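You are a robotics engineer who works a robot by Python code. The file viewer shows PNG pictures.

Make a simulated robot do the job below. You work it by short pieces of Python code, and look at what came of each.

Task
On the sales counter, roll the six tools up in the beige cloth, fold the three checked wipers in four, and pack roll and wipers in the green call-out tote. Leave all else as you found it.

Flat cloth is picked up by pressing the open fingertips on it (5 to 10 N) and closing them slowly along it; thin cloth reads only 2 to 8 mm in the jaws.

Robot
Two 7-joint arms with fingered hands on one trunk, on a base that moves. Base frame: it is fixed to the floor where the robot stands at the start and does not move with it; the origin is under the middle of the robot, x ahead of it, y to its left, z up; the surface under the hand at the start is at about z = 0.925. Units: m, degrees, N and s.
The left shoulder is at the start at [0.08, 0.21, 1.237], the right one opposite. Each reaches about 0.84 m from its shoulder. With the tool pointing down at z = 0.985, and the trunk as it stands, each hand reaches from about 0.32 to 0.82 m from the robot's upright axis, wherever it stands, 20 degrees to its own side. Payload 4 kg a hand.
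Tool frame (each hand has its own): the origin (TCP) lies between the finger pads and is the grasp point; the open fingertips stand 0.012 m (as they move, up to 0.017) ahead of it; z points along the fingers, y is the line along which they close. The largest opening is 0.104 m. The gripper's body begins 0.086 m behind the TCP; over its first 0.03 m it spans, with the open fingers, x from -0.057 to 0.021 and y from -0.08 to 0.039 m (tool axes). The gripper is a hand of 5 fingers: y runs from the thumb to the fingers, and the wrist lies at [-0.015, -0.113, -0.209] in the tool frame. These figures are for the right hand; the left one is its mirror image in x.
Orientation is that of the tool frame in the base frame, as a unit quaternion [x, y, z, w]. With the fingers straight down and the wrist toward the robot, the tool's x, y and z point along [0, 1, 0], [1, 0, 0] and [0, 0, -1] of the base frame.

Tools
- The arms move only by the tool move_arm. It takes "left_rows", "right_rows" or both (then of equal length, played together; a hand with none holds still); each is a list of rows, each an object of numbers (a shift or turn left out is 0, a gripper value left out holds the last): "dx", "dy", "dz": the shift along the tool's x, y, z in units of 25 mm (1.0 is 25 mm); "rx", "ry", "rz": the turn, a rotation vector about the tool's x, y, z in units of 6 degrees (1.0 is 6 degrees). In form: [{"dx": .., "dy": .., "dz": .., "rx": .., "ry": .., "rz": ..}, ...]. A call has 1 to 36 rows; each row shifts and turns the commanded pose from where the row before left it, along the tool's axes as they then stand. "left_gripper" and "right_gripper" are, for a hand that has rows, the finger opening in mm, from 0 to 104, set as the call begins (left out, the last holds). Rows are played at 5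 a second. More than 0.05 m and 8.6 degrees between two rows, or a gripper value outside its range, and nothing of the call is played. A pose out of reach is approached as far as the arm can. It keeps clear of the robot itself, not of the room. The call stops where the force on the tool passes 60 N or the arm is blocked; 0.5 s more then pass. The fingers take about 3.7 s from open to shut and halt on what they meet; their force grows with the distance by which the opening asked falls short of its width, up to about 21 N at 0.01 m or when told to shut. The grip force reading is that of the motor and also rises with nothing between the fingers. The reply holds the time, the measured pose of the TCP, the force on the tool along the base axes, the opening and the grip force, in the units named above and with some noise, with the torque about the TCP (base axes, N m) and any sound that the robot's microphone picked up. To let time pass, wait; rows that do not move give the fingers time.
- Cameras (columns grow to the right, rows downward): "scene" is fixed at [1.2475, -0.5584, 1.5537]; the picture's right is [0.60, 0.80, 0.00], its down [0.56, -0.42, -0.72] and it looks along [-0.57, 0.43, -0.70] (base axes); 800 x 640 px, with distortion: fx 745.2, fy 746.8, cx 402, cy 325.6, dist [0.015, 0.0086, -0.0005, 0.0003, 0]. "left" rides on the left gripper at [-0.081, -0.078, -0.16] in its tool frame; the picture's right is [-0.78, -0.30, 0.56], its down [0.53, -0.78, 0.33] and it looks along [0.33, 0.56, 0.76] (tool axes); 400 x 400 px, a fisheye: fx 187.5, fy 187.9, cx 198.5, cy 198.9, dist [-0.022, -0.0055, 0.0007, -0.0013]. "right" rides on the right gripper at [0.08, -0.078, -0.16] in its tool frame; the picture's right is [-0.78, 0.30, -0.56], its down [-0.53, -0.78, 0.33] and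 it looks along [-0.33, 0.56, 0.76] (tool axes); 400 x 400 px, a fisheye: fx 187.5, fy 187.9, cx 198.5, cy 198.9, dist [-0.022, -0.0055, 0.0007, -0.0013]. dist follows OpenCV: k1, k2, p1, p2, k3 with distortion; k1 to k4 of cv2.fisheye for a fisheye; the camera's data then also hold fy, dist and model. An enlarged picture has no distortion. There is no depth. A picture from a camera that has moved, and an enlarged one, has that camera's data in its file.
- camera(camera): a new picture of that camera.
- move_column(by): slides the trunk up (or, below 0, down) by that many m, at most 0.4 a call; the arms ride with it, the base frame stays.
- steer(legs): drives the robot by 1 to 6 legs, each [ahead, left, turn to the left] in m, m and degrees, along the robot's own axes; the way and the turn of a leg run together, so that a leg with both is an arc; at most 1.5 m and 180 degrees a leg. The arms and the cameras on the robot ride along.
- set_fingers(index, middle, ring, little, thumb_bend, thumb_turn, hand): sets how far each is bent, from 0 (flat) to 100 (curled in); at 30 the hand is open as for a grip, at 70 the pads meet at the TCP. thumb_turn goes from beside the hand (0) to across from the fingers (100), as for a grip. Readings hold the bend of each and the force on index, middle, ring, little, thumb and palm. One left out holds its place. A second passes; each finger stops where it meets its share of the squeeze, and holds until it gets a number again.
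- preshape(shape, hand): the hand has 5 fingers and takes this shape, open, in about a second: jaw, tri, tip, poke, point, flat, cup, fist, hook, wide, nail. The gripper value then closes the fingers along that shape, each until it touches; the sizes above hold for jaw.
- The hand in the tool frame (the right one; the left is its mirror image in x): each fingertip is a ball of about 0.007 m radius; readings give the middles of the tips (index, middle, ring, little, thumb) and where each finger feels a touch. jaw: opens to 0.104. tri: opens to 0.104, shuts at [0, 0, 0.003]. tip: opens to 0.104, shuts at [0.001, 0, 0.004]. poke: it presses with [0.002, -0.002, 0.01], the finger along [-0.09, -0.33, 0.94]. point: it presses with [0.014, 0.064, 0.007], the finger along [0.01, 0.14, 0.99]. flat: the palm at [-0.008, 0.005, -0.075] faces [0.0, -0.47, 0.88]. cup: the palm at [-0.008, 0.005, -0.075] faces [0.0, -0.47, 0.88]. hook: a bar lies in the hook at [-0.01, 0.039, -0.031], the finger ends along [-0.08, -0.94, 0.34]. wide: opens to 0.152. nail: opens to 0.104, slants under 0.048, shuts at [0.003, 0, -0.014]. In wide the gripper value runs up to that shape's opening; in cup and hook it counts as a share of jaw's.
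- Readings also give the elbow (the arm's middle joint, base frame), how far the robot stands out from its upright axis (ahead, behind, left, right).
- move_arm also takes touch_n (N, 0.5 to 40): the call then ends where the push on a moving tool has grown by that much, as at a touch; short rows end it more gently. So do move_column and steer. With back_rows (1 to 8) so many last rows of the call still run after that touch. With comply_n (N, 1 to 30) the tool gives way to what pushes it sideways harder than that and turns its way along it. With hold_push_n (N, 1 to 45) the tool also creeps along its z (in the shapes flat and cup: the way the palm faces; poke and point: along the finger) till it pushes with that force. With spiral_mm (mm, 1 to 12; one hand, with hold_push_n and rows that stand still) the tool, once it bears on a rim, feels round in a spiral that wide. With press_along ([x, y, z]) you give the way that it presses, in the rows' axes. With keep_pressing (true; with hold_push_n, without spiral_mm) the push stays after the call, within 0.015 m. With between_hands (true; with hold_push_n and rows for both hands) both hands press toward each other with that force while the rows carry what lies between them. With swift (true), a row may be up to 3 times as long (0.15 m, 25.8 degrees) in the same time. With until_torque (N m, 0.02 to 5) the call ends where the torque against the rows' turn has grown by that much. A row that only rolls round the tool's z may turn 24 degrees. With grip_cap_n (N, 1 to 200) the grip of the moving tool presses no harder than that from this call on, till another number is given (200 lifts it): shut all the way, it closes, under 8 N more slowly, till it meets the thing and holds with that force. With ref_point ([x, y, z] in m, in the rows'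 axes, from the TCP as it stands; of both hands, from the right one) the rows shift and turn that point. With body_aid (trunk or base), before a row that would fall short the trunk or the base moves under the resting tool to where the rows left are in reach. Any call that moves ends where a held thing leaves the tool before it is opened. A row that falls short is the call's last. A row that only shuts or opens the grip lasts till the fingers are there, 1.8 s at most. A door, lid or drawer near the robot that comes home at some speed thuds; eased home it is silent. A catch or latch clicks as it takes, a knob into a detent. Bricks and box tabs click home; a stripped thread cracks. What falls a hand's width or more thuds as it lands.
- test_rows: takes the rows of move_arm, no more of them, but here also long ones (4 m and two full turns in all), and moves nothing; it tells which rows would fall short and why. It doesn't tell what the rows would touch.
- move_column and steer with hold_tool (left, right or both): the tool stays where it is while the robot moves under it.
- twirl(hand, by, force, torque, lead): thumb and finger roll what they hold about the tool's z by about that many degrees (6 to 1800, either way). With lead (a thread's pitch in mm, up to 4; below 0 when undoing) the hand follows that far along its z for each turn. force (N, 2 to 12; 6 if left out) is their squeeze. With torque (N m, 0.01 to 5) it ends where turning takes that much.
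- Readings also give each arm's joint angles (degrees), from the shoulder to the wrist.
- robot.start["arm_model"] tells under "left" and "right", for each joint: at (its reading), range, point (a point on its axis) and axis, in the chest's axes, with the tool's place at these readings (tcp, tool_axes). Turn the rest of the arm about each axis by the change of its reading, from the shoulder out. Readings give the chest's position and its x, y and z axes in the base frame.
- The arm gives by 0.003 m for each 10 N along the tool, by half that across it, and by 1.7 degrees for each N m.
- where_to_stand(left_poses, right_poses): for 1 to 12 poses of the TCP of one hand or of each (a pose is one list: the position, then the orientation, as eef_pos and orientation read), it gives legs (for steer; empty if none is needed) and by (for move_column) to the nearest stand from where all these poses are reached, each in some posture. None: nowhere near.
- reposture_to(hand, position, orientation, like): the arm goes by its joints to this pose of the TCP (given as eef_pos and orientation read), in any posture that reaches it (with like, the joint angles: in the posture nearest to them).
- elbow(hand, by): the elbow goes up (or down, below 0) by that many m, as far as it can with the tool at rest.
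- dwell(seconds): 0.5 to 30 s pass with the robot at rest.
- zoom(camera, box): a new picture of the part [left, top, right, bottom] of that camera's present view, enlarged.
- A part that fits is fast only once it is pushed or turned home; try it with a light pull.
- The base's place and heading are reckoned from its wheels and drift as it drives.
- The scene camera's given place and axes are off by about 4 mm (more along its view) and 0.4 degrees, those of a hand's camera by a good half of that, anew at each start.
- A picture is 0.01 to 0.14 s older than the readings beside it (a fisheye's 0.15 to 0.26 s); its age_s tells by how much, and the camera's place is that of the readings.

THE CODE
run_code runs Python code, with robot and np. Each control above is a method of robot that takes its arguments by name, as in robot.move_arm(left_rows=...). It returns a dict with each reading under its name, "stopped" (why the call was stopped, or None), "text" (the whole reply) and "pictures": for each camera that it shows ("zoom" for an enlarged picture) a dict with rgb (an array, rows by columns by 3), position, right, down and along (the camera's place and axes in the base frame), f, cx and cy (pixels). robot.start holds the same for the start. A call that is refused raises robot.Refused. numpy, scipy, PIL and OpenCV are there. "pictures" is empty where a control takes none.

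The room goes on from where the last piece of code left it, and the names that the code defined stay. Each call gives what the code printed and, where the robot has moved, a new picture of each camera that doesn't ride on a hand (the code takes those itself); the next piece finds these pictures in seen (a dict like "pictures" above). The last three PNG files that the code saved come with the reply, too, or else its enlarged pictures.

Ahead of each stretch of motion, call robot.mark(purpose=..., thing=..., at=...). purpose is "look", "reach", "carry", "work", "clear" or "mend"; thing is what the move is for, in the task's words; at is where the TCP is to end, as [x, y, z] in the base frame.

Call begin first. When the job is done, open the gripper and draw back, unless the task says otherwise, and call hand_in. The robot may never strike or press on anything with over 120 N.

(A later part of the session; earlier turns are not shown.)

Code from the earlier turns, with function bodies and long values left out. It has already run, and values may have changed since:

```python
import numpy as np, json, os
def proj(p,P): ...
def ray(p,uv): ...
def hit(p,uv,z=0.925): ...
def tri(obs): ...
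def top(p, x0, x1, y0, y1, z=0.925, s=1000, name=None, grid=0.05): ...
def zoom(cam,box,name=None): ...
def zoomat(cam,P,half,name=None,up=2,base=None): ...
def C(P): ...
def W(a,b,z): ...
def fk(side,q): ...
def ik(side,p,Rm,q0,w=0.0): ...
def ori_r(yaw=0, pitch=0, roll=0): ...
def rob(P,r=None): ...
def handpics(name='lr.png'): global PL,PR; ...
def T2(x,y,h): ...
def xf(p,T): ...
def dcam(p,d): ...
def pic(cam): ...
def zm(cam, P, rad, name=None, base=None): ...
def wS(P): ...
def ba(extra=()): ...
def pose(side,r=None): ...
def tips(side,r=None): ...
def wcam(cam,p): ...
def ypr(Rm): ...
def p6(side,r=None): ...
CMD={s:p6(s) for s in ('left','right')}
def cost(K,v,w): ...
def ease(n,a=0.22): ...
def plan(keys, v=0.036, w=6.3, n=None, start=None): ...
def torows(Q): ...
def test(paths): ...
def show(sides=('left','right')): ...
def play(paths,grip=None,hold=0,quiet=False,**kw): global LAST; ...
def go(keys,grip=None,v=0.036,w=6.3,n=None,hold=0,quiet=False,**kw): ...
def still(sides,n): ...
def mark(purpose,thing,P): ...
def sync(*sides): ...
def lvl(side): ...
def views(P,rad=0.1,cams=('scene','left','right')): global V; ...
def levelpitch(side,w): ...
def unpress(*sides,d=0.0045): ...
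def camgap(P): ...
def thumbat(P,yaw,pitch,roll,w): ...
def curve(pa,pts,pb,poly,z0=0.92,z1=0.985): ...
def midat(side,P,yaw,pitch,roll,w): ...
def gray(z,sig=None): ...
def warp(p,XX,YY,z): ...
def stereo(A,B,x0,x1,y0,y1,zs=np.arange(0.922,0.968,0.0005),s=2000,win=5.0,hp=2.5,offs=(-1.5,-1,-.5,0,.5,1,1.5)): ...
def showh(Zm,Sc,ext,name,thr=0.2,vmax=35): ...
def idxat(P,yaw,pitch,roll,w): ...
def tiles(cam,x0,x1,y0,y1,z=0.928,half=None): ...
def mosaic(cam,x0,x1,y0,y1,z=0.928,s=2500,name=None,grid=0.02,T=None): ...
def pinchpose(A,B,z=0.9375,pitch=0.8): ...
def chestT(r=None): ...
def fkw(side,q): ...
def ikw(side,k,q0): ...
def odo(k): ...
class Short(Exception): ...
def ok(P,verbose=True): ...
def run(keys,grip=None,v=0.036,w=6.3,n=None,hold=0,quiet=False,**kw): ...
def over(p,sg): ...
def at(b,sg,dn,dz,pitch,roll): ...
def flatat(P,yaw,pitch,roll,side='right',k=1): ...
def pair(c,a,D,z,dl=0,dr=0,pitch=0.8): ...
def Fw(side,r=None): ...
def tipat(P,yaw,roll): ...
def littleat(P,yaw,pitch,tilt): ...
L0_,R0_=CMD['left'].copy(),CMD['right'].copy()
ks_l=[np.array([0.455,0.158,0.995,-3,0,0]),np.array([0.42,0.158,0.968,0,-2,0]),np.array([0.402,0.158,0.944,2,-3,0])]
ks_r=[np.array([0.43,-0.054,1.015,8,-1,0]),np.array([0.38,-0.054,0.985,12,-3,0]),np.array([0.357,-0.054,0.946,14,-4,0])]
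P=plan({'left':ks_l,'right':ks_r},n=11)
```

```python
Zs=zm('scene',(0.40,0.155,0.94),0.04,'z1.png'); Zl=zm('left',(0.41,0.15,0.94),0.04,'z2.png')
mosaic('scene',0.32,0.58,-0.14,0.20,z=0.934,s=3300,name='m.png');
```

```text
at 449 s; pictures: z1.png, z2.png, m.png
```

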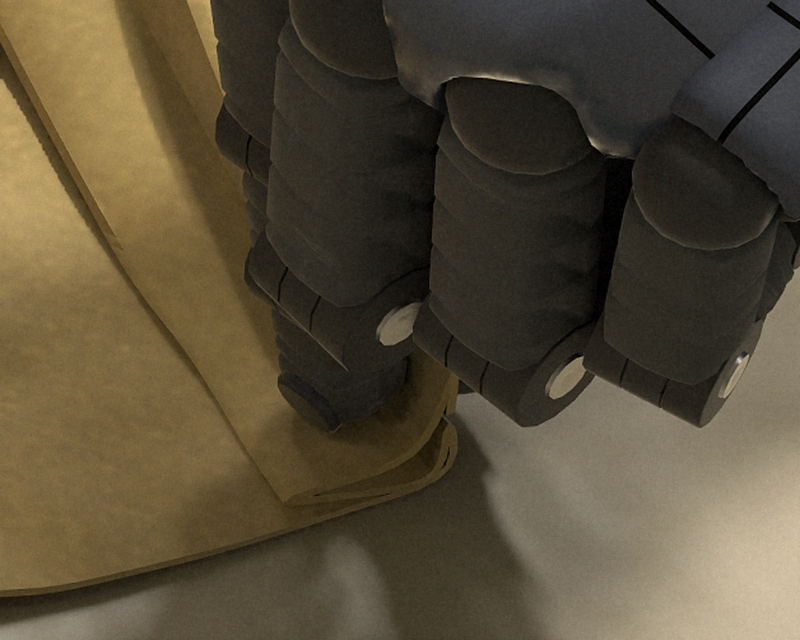

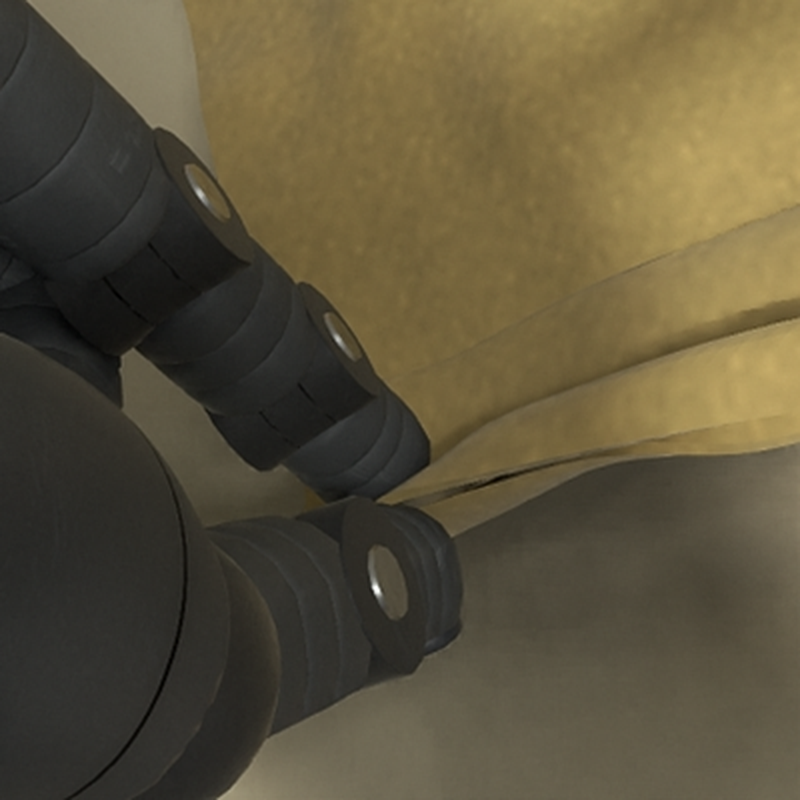

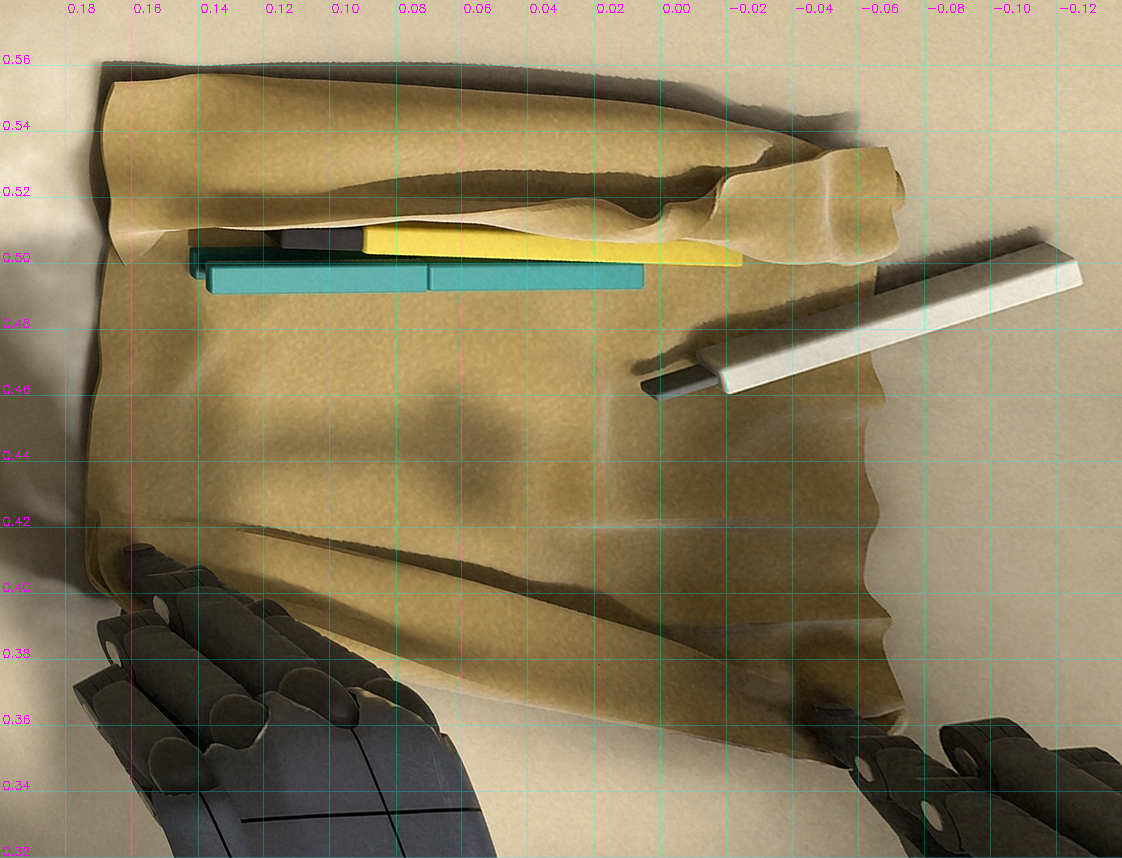

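```python
c=CMD['left'].copy(); mark('mend','beige cloth tail',c+[0,0,0.011,0,0,0])
play(still(['left'],2),grip={'left':12},quiet=True)
go({'left':[c+[0.001,-0.003,0.0115,0,0,0]]},n=2)
Zs=zm('scene',(0.40,0.155,0.94),0.04,'z1.png'); Zl=zm('left',(0.41,0.15,0.945),0.035,'z2.png'); Zr_=zm('right',(0.40,0.13,0.945),0.04,'z3.png')
print(tips('left')[[0,4]])
```

```text
left [ 0.4027  0.1568  0.9541  2.2389 -3.0391  0.3498] err mm [-0.3  1.8 -1.4] F [-0.5, 0.8, -1.1] open 0.011 grip 0.1 ff [0.0, 0.0, 0.1, 0.1, 0.0, 0.1] elbow [0.095 0.082 0.964] q [-74.4, 26.0, 73.6, 127.2, -23.4, -96.9, -14.0]
  | left joints allow a turn about the tool's z of: [40.0, -130.0]
[[0.4158 0.1562 0.9493]
 [0.3889 0.1568 0.9516]]
at 452 s; pictures: scene, z1.png, z2.png, z3.png
```

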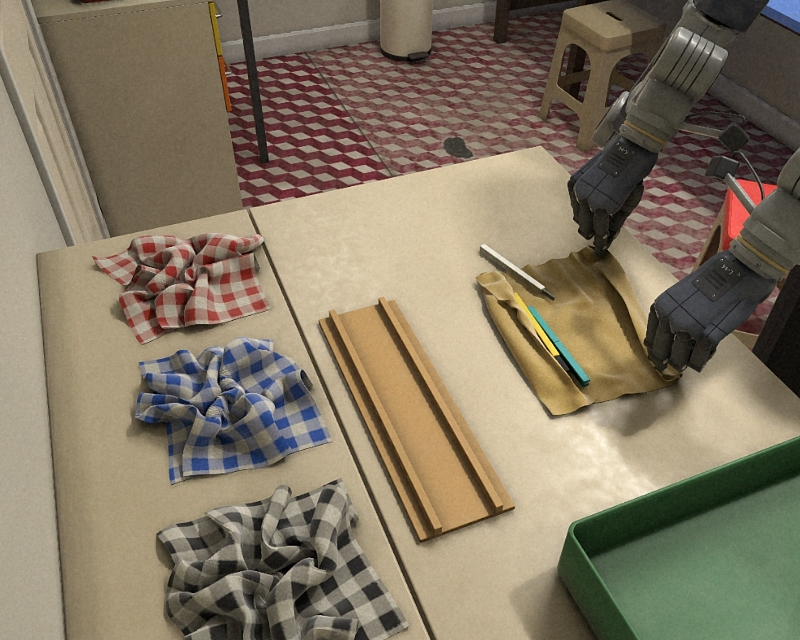

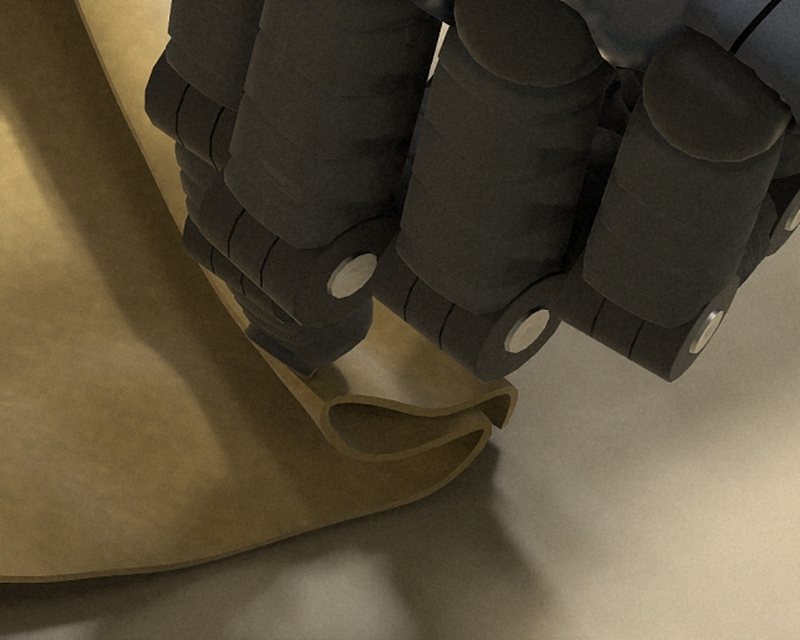

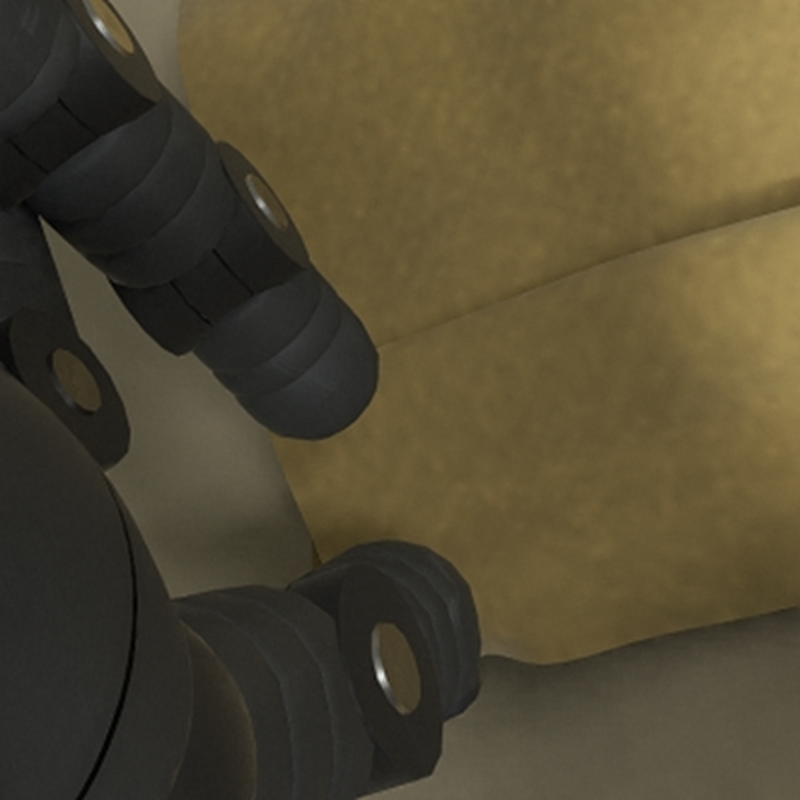

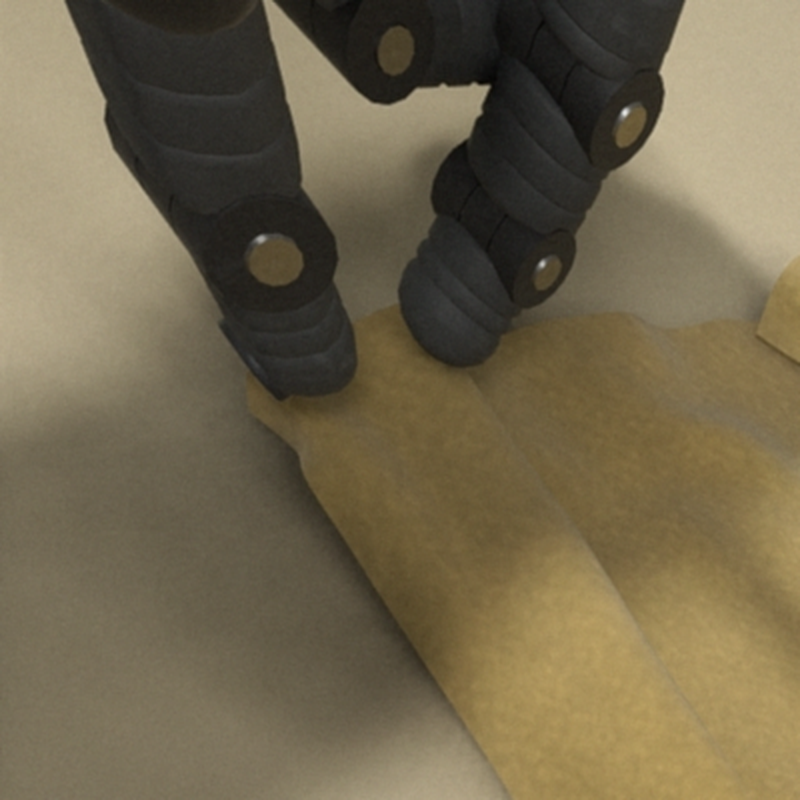

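```python
mark('mend','white tool',(0.486,-0.08,0.955))
play(still(['right'],2),grip={'right':20},quiet=True)
kr=np.array([0.486,-0.081,0.962,17,0.8,0])
kl=idxat((0.496,0.156,0.9375),-20,4,0,11)
P=plan({'right':[CMD['right']+[0.002,0,0.03,0,1,0],kr+[-0.03,0.003,0.018,0,0,0],kr],'left':[CMD['left']+[0.02,0.004,0.018,-5,2,0],kl+[-0.006,0.004,0.022,2,0,0],kl+[0,0.003,0.006,0,0,0]]})
print(camgap(P),ok(P)); play(P,grip={'right':22})
Zs=zm('scene',(0.485,-0.06,0.935),0.06,'z1.png'); Zr_=zm('right',(0.485,-0.06,0.935),0.05,'z2.png'); Zl=zm('left',(0.495,0.13,0.935),0.04,'z3.png')
print(tips('left')[[0,4]],tips('right')[[0,4]])
```

```text
[0.091 0.098 0.11  0.122 0.137 0.145 0.148] True
right [ 0.4857 -0.0811  0.9604 16.9326  0.3474  0.2236] err mm [-0.3 -0.1 -1.6] F [0.2, 1.3, -0.1] open 0.0202 grip 0.0 ff [0.1, 0.0, 0.0, 0.0, 0.0, 0.1] elbow [ 0.219 -0.309  0.988] q [28.8, 36.4, -57.4, 108.8, 20.2, -90.3, 23.5]
left [  0.4831   0.1641   0.9454 -19.8467   3.7345  -0.0264] err mm [-0.9  0.8 -1.2] F [0.1, -0.3, 1.8] open 0.011 grip 0.1 ff [0.0, 0.1, 0.1, 0.2, 0.0, 0.0] elbow [0.165 0.074 0.98 ] q [-50.7, 32.9, 67.7, 112.6, -4.2, -93.0, -43.4]
  | left joints allow a turn about the tool's z of: [40.0, -220.0]
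  | right joints allow a turn about the tool's z of: [50.0, -200.0]
[[0.4956 0.1585 0.9422]
 [0.4707 0.1691 0.9413]] [[ 0.5032 -0.0761  0.9562]
 [ 0.4671 -0.0861  0.9573]]
at 455 s; pictures: scene, z1.png, z2.png, z3.png
```

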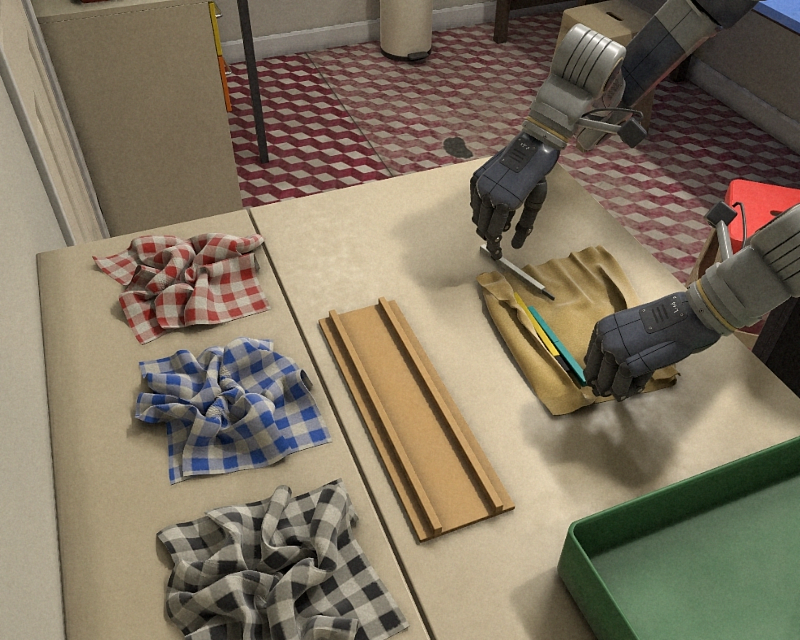

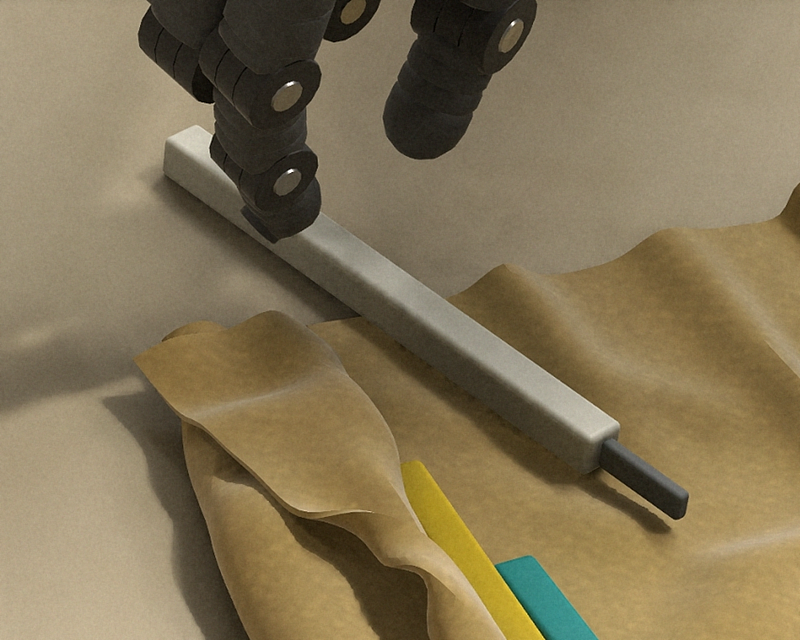

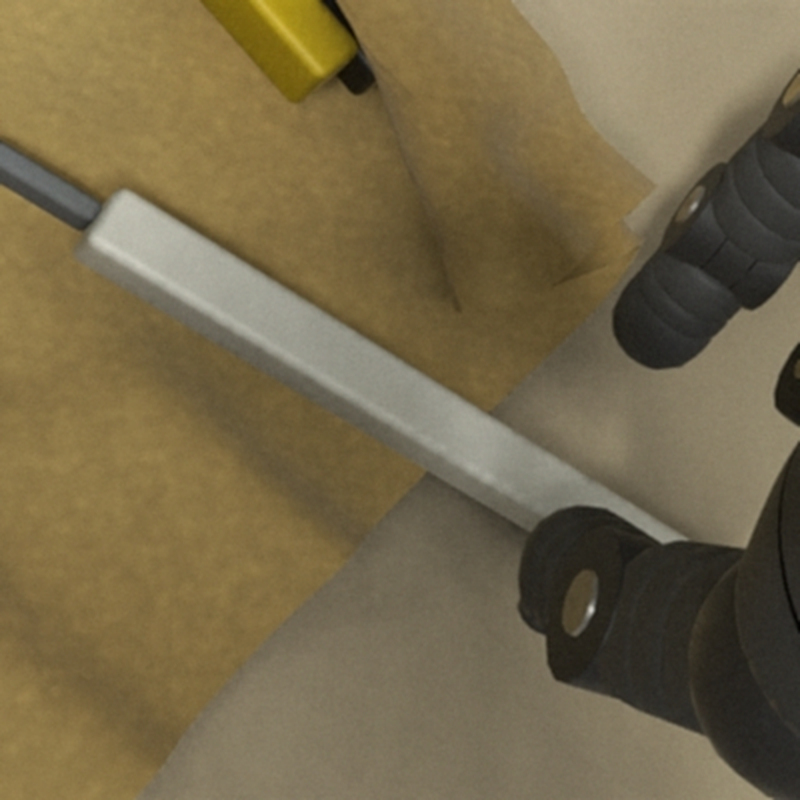

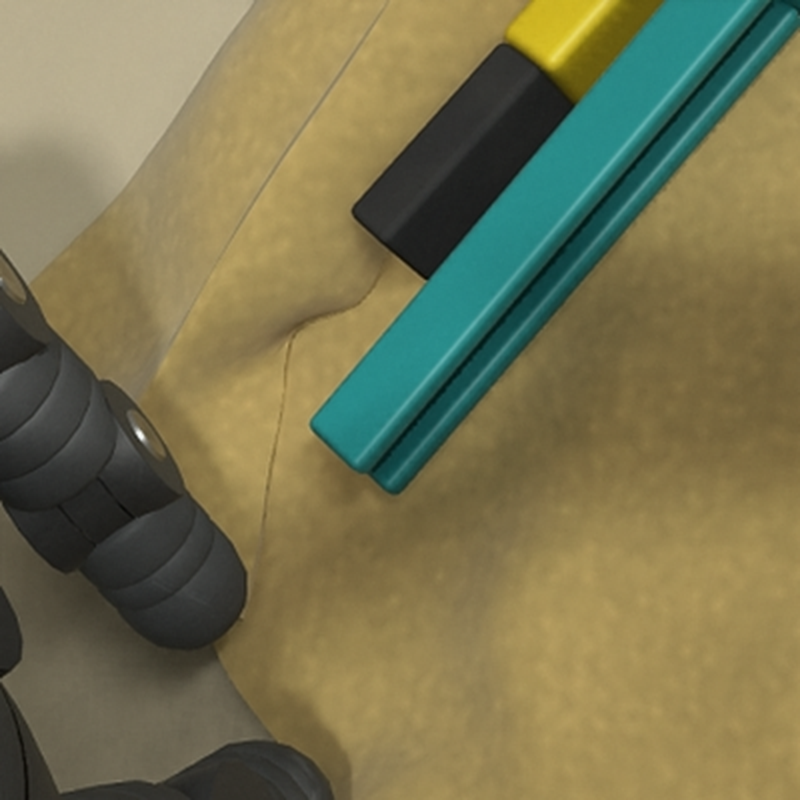

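```python
sf,e1=tri([(Zs,(617,428)),(Zr_,(90,240))]); sr,e2=tri([(Zs,(590,443)),(Zr_,(122,190))]); en=hit(Zs,(184,134),0.9345); print(sf,e1,sr,e2,en)
sh=(sf+sr)/2; axw=(sh-en); axw[2]=0; axw/=np.linalg.norm(axw); gp=en+axw*0.045; yw=np.degrees(np.arctan2(-axw[0],axw[1])); print(gp,yw)
kr=np.r_[gp[:2],0.9385,yw,0.8,0]
kl0=idxat((0.4965,0.153,0.938),-20,4,0,11); kl1=idxat((0.4965,0.130,0.938),-20,4,0,11)
mark('mend','white tool',kr)
run({'right':[(CMD['right']+kr)/2,kr],'left':[kl0,kl1]},n=6,quiet=True)
play(still(['right'],5),grip={'right':0},grip_cap_n=7)
Zs=zm('scene',(0.49,0.02,0.935),0.11,'z1.png')
```

```text
[ 0.463  -0.0174  0.9362] [9.896750722521034e-05, 9.896750722529398e-05] [ 0.4701 -0.015   0.9368] [7.558594208937085e-05, 7.558594208945708e-05] [ 0.4977 -0.1255  0.9345]
[ 0.4854 -0.0822  0.9345] 15.906360866733982
right [ 0.4854 -0.082   0.9374 15.9011  0.3462  0.3414] err mm [ 0.   0.2 -1.1] F [-0.9, -0.9, 1.7] open 0.0033 grip 6.9 ff [8.6, 0.1, 0.1, 0.0, 6.6, 0.0] elbow [ 0.202 -0.304  0.977] q [30.4, 32.4, -59.3, 107.7, 16.8, -86.9, 22.7]
  | right_touch: [[0.0014, 0.0055, 0.0052], -, -, -, [0.0001, -0.006, 0.0026]]
  | right joints allow a turn about the tool's z of: [60.0, -200.0]
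at 459 s; pictures: scene, z1.png
```

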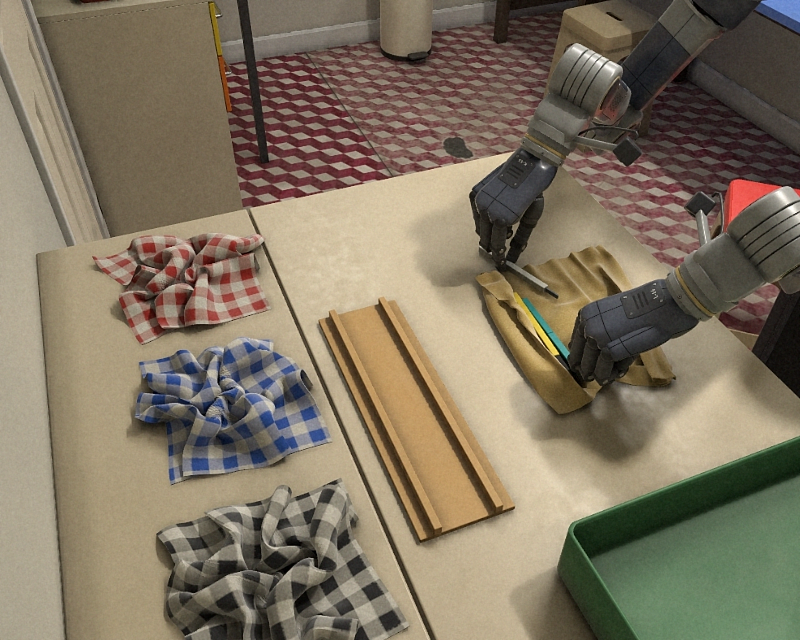

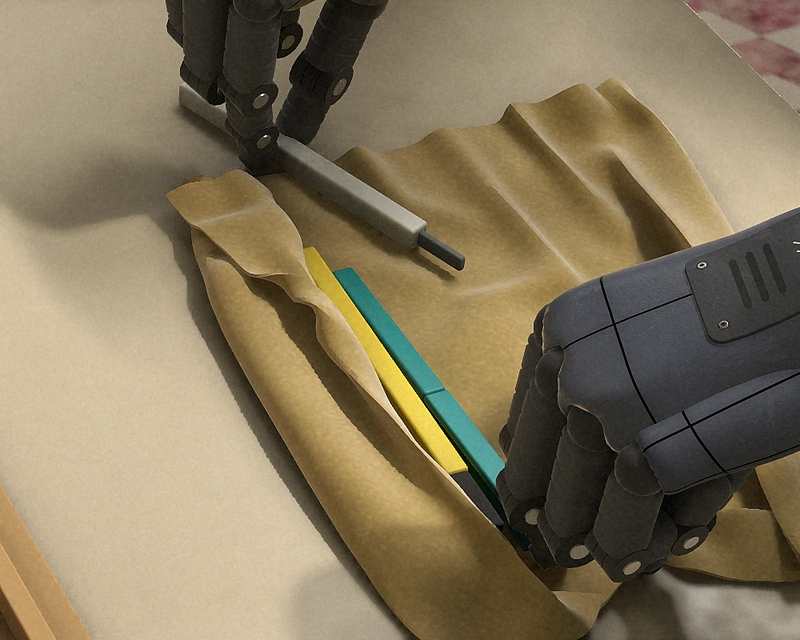

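```python
kr=np.array([0.4995,0.020,0.9585,0,0.8,0])
P=plan({'right':[CMD['right']+[0,0.003,0.022,-2,0,0],(0.494,-0.02,0.972,4,0.8,0),kr],'left':[CMD['left']+[-0.002,0.008,0.02,0,0,0],(0.44,0.18,0.978,-14,2,0),(0.412,0.185,0.975,-8,1,0)]},n=8)
print(camgap(P),ok(P)); mark('mend','white tool back with the others',kr); play(P,hold=1)
Zs=zm('scene',(0.50,0.045,0.94),0.07,'z1.png'); Zr_=zm('right',(0.50,0.05,0.94),0.06,'z2.png'); Zl=zm('left',(0.50,0.06,0.94),0.06,'z3.png')
```

```text
[0.117 0.118 0.119 0.113 0.104 0.097 0.095 0.098 0.101] True
right [ 0.4999  0.0206  0.957  -0.0751  0.5529  0.1893] err mm [ 0.4  0.6 -1.5] F [0.2, 0.9, 0.6] open 0.0033 grip 6.7 ff [6.7, 0.1, 0.1, 0.0, 6.6, 0.0] elbow [ 0.284 -0.236  1.017] q [2.1, 45.2, -55.5, 94.3, 7.1, -97.3, 54.8]
left [ 0.4117  0.187   0.9739 -8.0816  0.6963  0.0259] err mm [-0.3  2.  -1.1] F [-1.9, -0.5, 0.7] open 0.011 grip 0.1 ff [0.0, 0.1, 0.0, 0.0, 0.1, 0.0] elbow [0.135 0.079 0.971] q [-59.2, 28.8, 71.9, 128.9, -11.2, -102.0, -33.0]
  | right_touch: [[0.001, 0.0034, 0.0038], -, -, -, [0.0006, -0.0064, 0.003]]
  | left joints allow a turn about the tool's z of: [20.0, -80.0]
  | right joints allow a turn about the tool's z of: [30.0, -180.0]
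at 461 s; pictures: scene, z1.png, z2.png, z3.png
```

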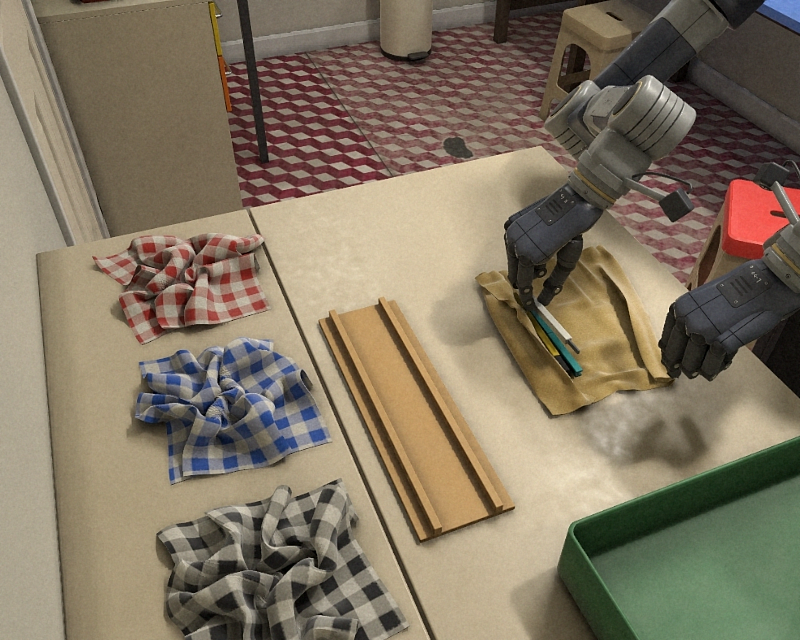

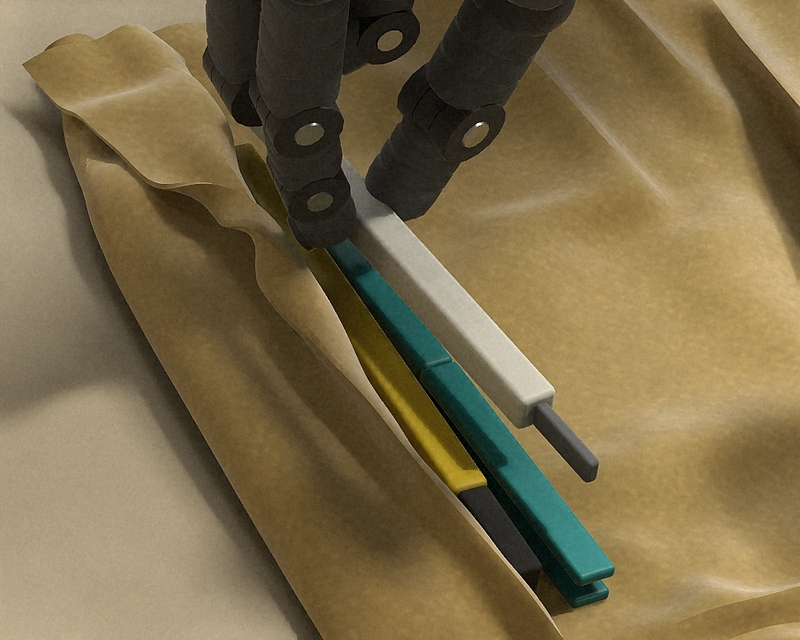

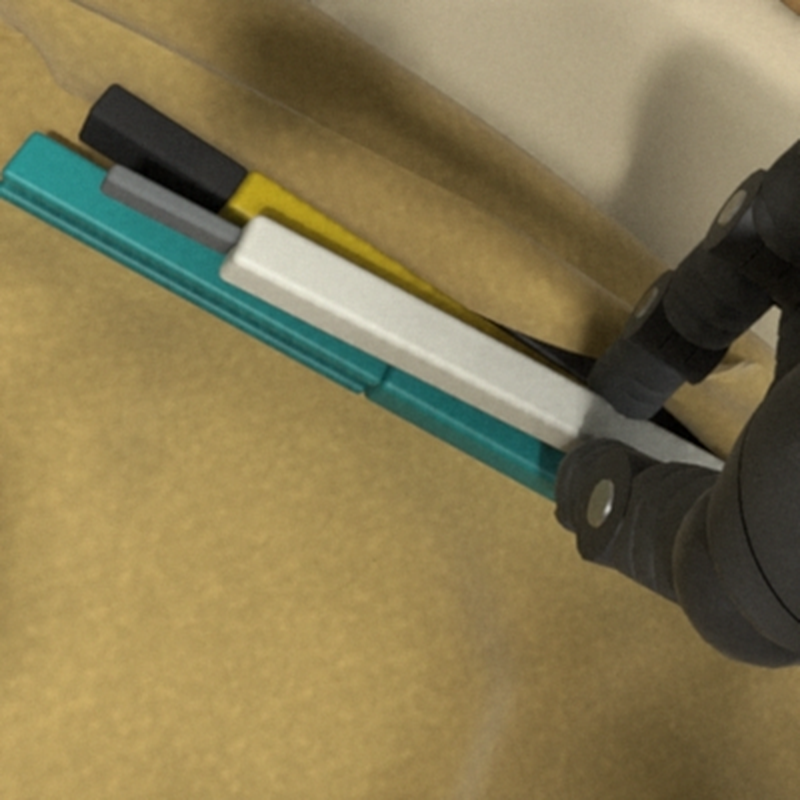

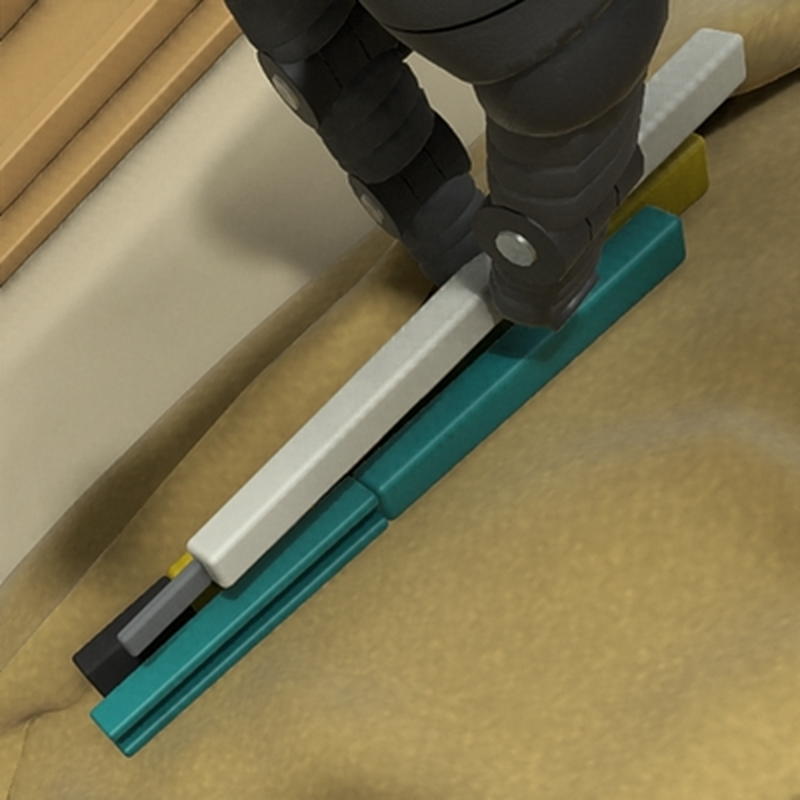

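```python
c=CMD['right'].copy(); k=c+[0.0025,0.002,-0.0045,-5,0,0]
mark('mend','white tool back with the others',k)
run({'right':[k]},n=4,hold=1); 
play(still(['right'],3),grip={'right':17},quiet=True)
run({'right':[k+[0.004,0.004,0.016,2,0,0],k+[0.012,0.012,0.024,5,0,0]]},n=4)
Zs=zm('scene',(0.51,0.04,0.94),0.085,'z1.png'); Zr_=zm('right',(0.51,0.05,0.94),0.06,'z2.png'); Zl=zm('left',(0.51,0.05,0.94),0.065,'z3.png')
```

```text
right [ 0.5022  0.0227  0.952  -4.9366  0.6769  0.1196] err mm [ 0.2  0.7 -2. ] F [-0.2, 0.4, -0.4] open 0.0026 grip 6.7 ff [7.1, 0.1, 0.0, 0.1, 7.2, 0.0] elbow [ 0.285 -0.229  1.017] q [-0.1, 45.3, -55.2, 92.2, 4.6, -98.9, 59.3]
  | right_touch: [[0.0009, 0.0029, 0.0039], -, -, -, [-0.0001, -0.006, 0.0026]]
  | right joints allow a turn about the tool's z of: [30.0, -180.0]
right [ 0.5144  0.0349  0.9769  0.0397  0.4696 -0.0536] err mm [ 0.4  0.9 -1.1] F [-0.2, -0.2, -0.2] open 0.0183 grip 0.0 ff [0.0, 0.0, 0.0, 0.1, 0.1, 0.0] elbow [ 0.301 -0.221  1.034] q [-1.8, 49.8, -52.6, 90.1, 9.1, -98.3, 54.5]
  | right joints allow a turn about the tool's z of: [30.0, -170.0]
at 465 s; pictures: scene, z1.png, z2.png, z3.png
```

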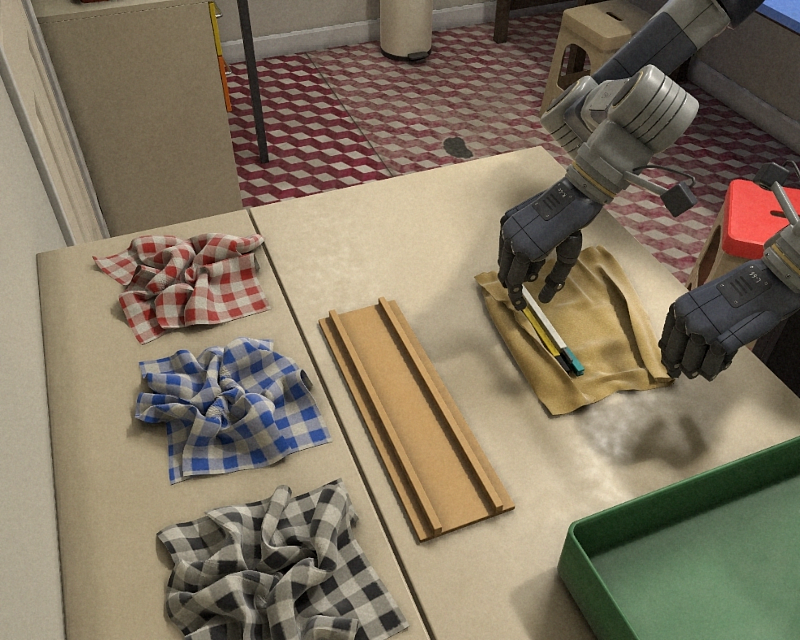

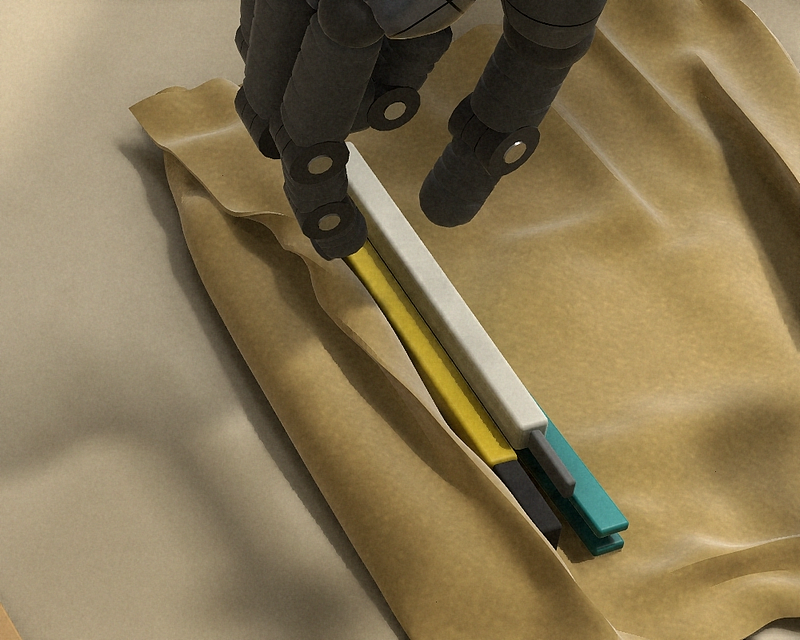

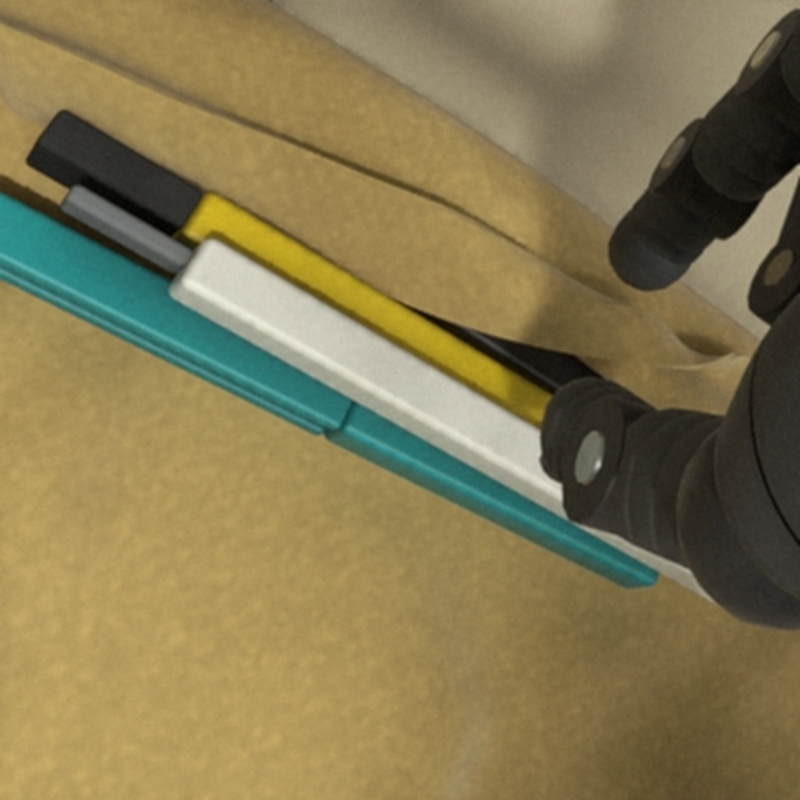

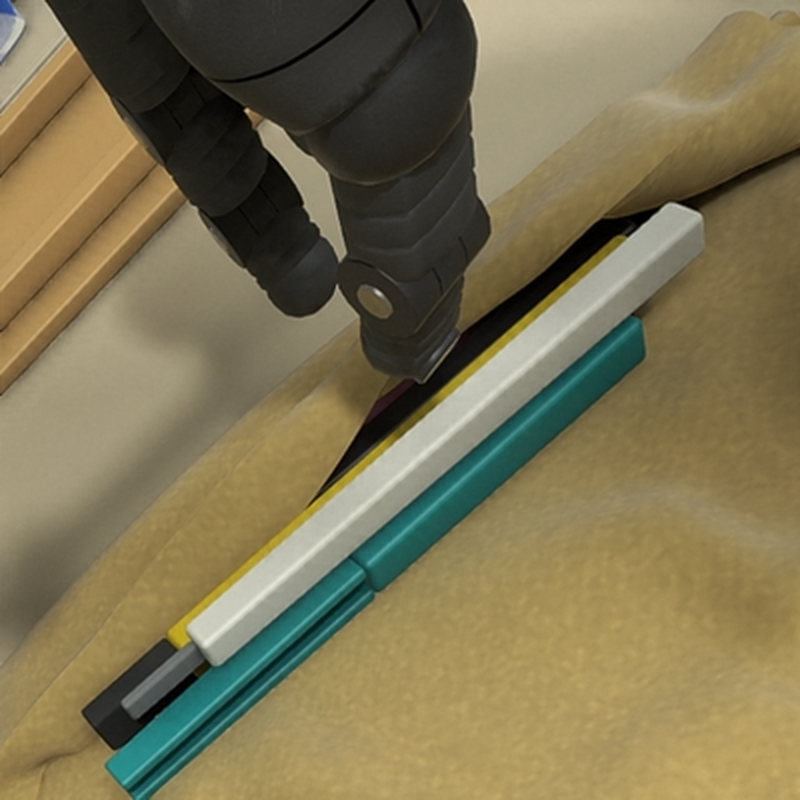

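```python
w_=48
pts=[(0.552,-0.02,0.975),(0.558,-0.047,0.956),(0.553,-0.049,0.9465),(0.530,-0.049,0.951),(0.505,-0.049,0.957),(0.482,-0.049,0.955),(0.45,-0.05,0.972)]
ks=[idxat(p_,5,-5,0,w_) for p_ in pts]
mark('mend','beige cloth inner flap',ks[-2])
run({'right':ks[:3]},grip={'right':w_},n=6,quiet=True)
run({'right':ks[3:]+[np.array([0.385,-0.05,0.975,12,0,0])]},n=11)
mosaic('scene',0.32,0.58,-0.12,0.20,z=0.934,s=3300,name='m.png')
Zr_=zm('right',(0.39,-0.03,0.93),0.06,'z2.png'); Zl=zm('left',(0.41,0.14,0.935),0.055,'z3.png')
```

```text
right [ 0.3849 -0.0491  0.9745 11.8928 -0.5757  0.0985] err mm [-0.1  0.9 -0.5] F [-1.0, -0.7, -0.5] open 0.0473 grip 0.1 ff [0.0, 0.1, 0.1, 0.0, 0.1, 0.0] elbow [ 0.202 -0.284  0.971] q [23.1, 29.8, -65.1, 125.5, 7.4, -106.5, 38.7]
  | right joints allow a turn about the tool's z of: [10.0, -240.0]
at 469 s; pictures: scene, m.png, z2.png, z3.png
```

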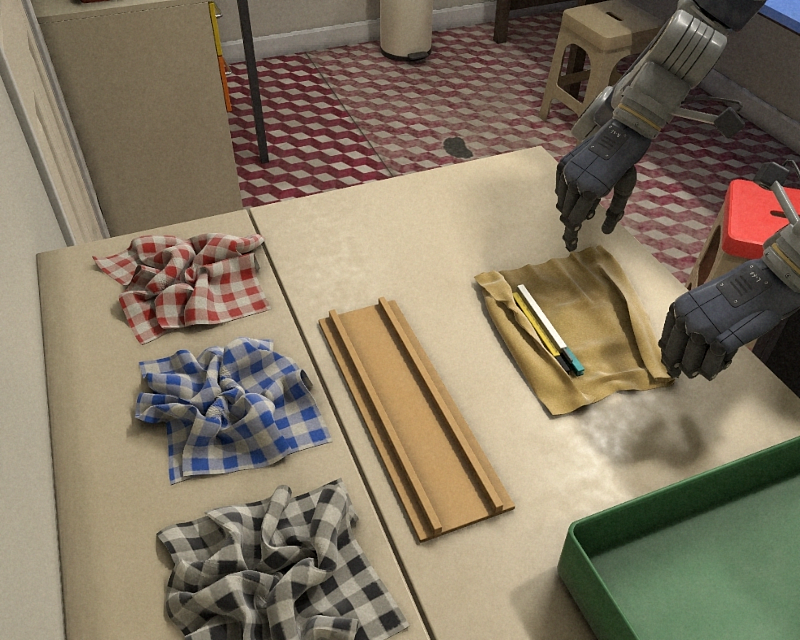

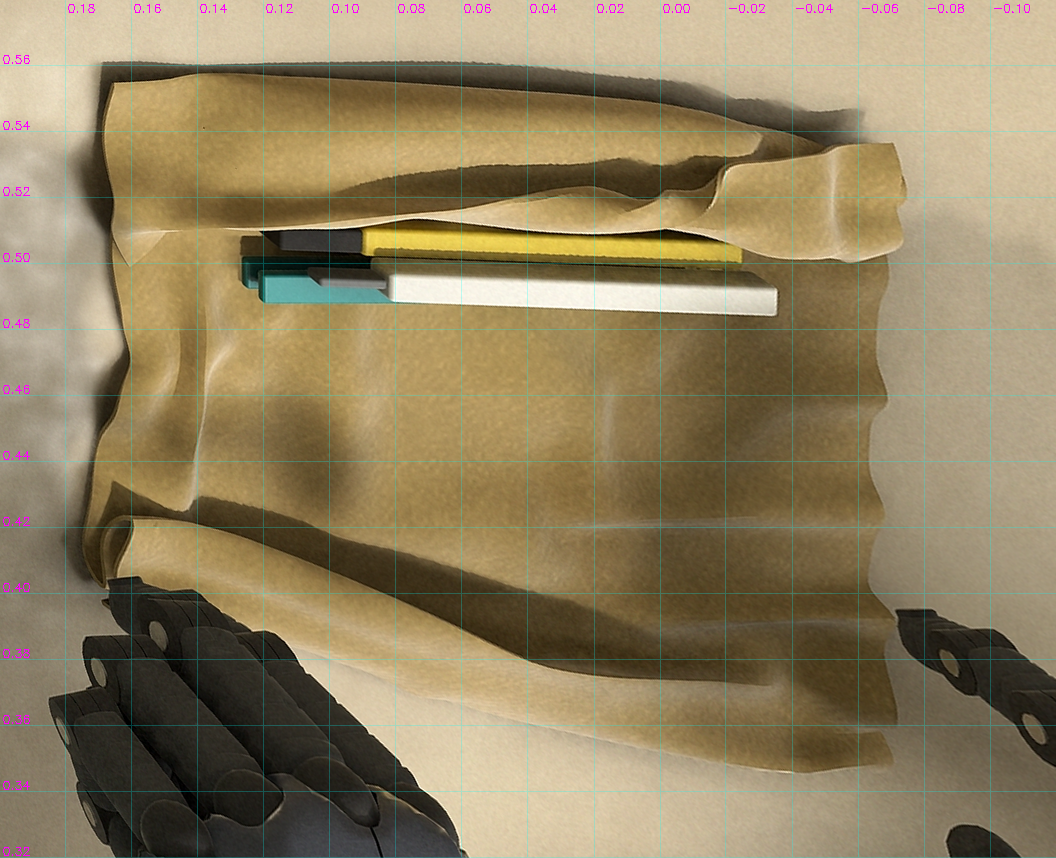

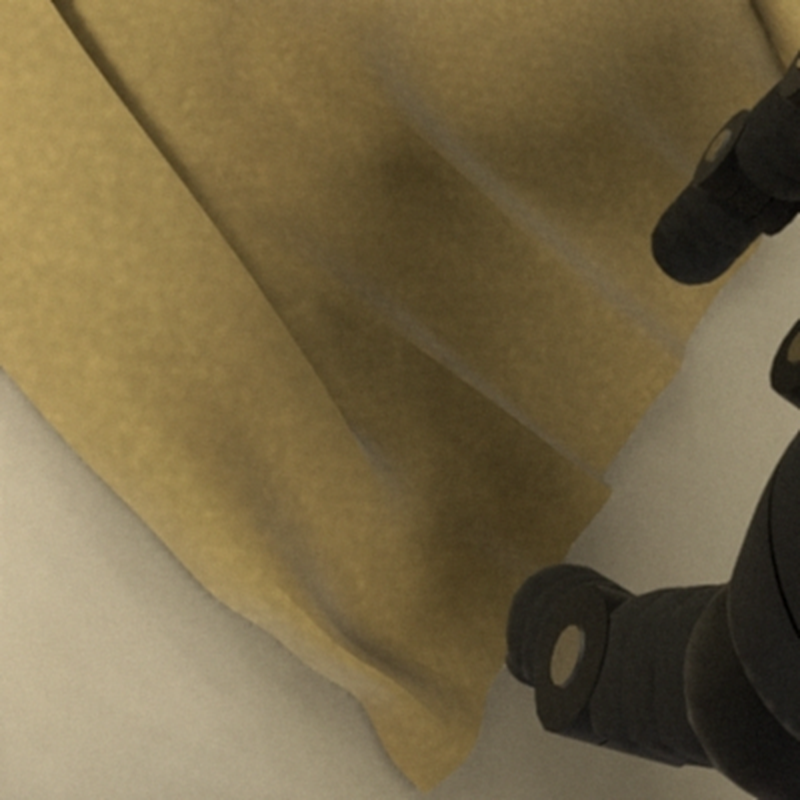

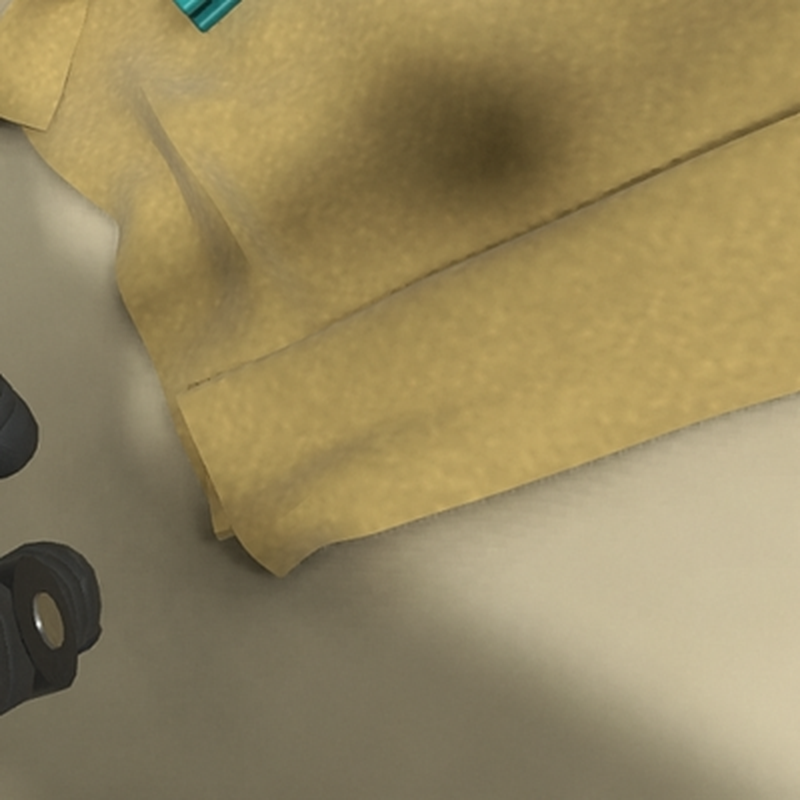

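```python
Zs=zm('scene',(0.40,0.15,0.935),0.04,'z1.png'); Zs2=zm('scene',(0.36,-0.045,0.935),0.045,'z2.png'); Zr2=zm('right',(0.40,0.13,0.935),0.04,'z3.png')
for uv in [(280,575),(322,546),(450,510),(218,538),(180,398)]: print(uv,hit(Zl,uv,0.93),hit(Zl,uv,0.94))
for uv in [(425,790),(360,700),(220,600),(0,370)]: print(uv,hit(Zr_,uv,0.928),hit(Zr_,uv,0.94))
for X in (0.335,0.32): print(X,ok(plan({'left':[(0.375,0.15,0.94,0,0,0),(X,0.15,0.94,0,-3,0)]})))
```

```text
(280, 575) [0.3935 0.1675 0.93  ] [0.3899 0.165  0.94  ]
(322, 546) [0.3933 0.1593 0.93  ] [0.3896 0.1573 0.94  ]
(450, 510) [0.3861 0.1403 0.93  ] [0.3828 0.1392 0.94  ]
(218, 538) [0.4045 0.1728 0.93  ] [0.4003 0.1701 0.94  ]
(180, 398) [0.4288 0.1654 0.93  ] [0.4234 0.163  0.94  ]
(425, 790) [ 0.3381 -0.0686  0.928 ] [ 0.3356 -0.0638  0.94  ]
(360, 700) [ 0.3423 -0.0521  0.928 ] [ 0.3395 -0.0482  0.94  ]
(220, 600) [ 0.341  -0.0257  0.928 ] [ 0.3382 -0.0234  0.94  ]
(0, 370) [0.3465 0.0194 0.928 ] [0.3434 0.0191 0.94  ]
0.335 True
0.32 True
at 469 s; pictures: scene, z1.png, z2.png, z3.png
```

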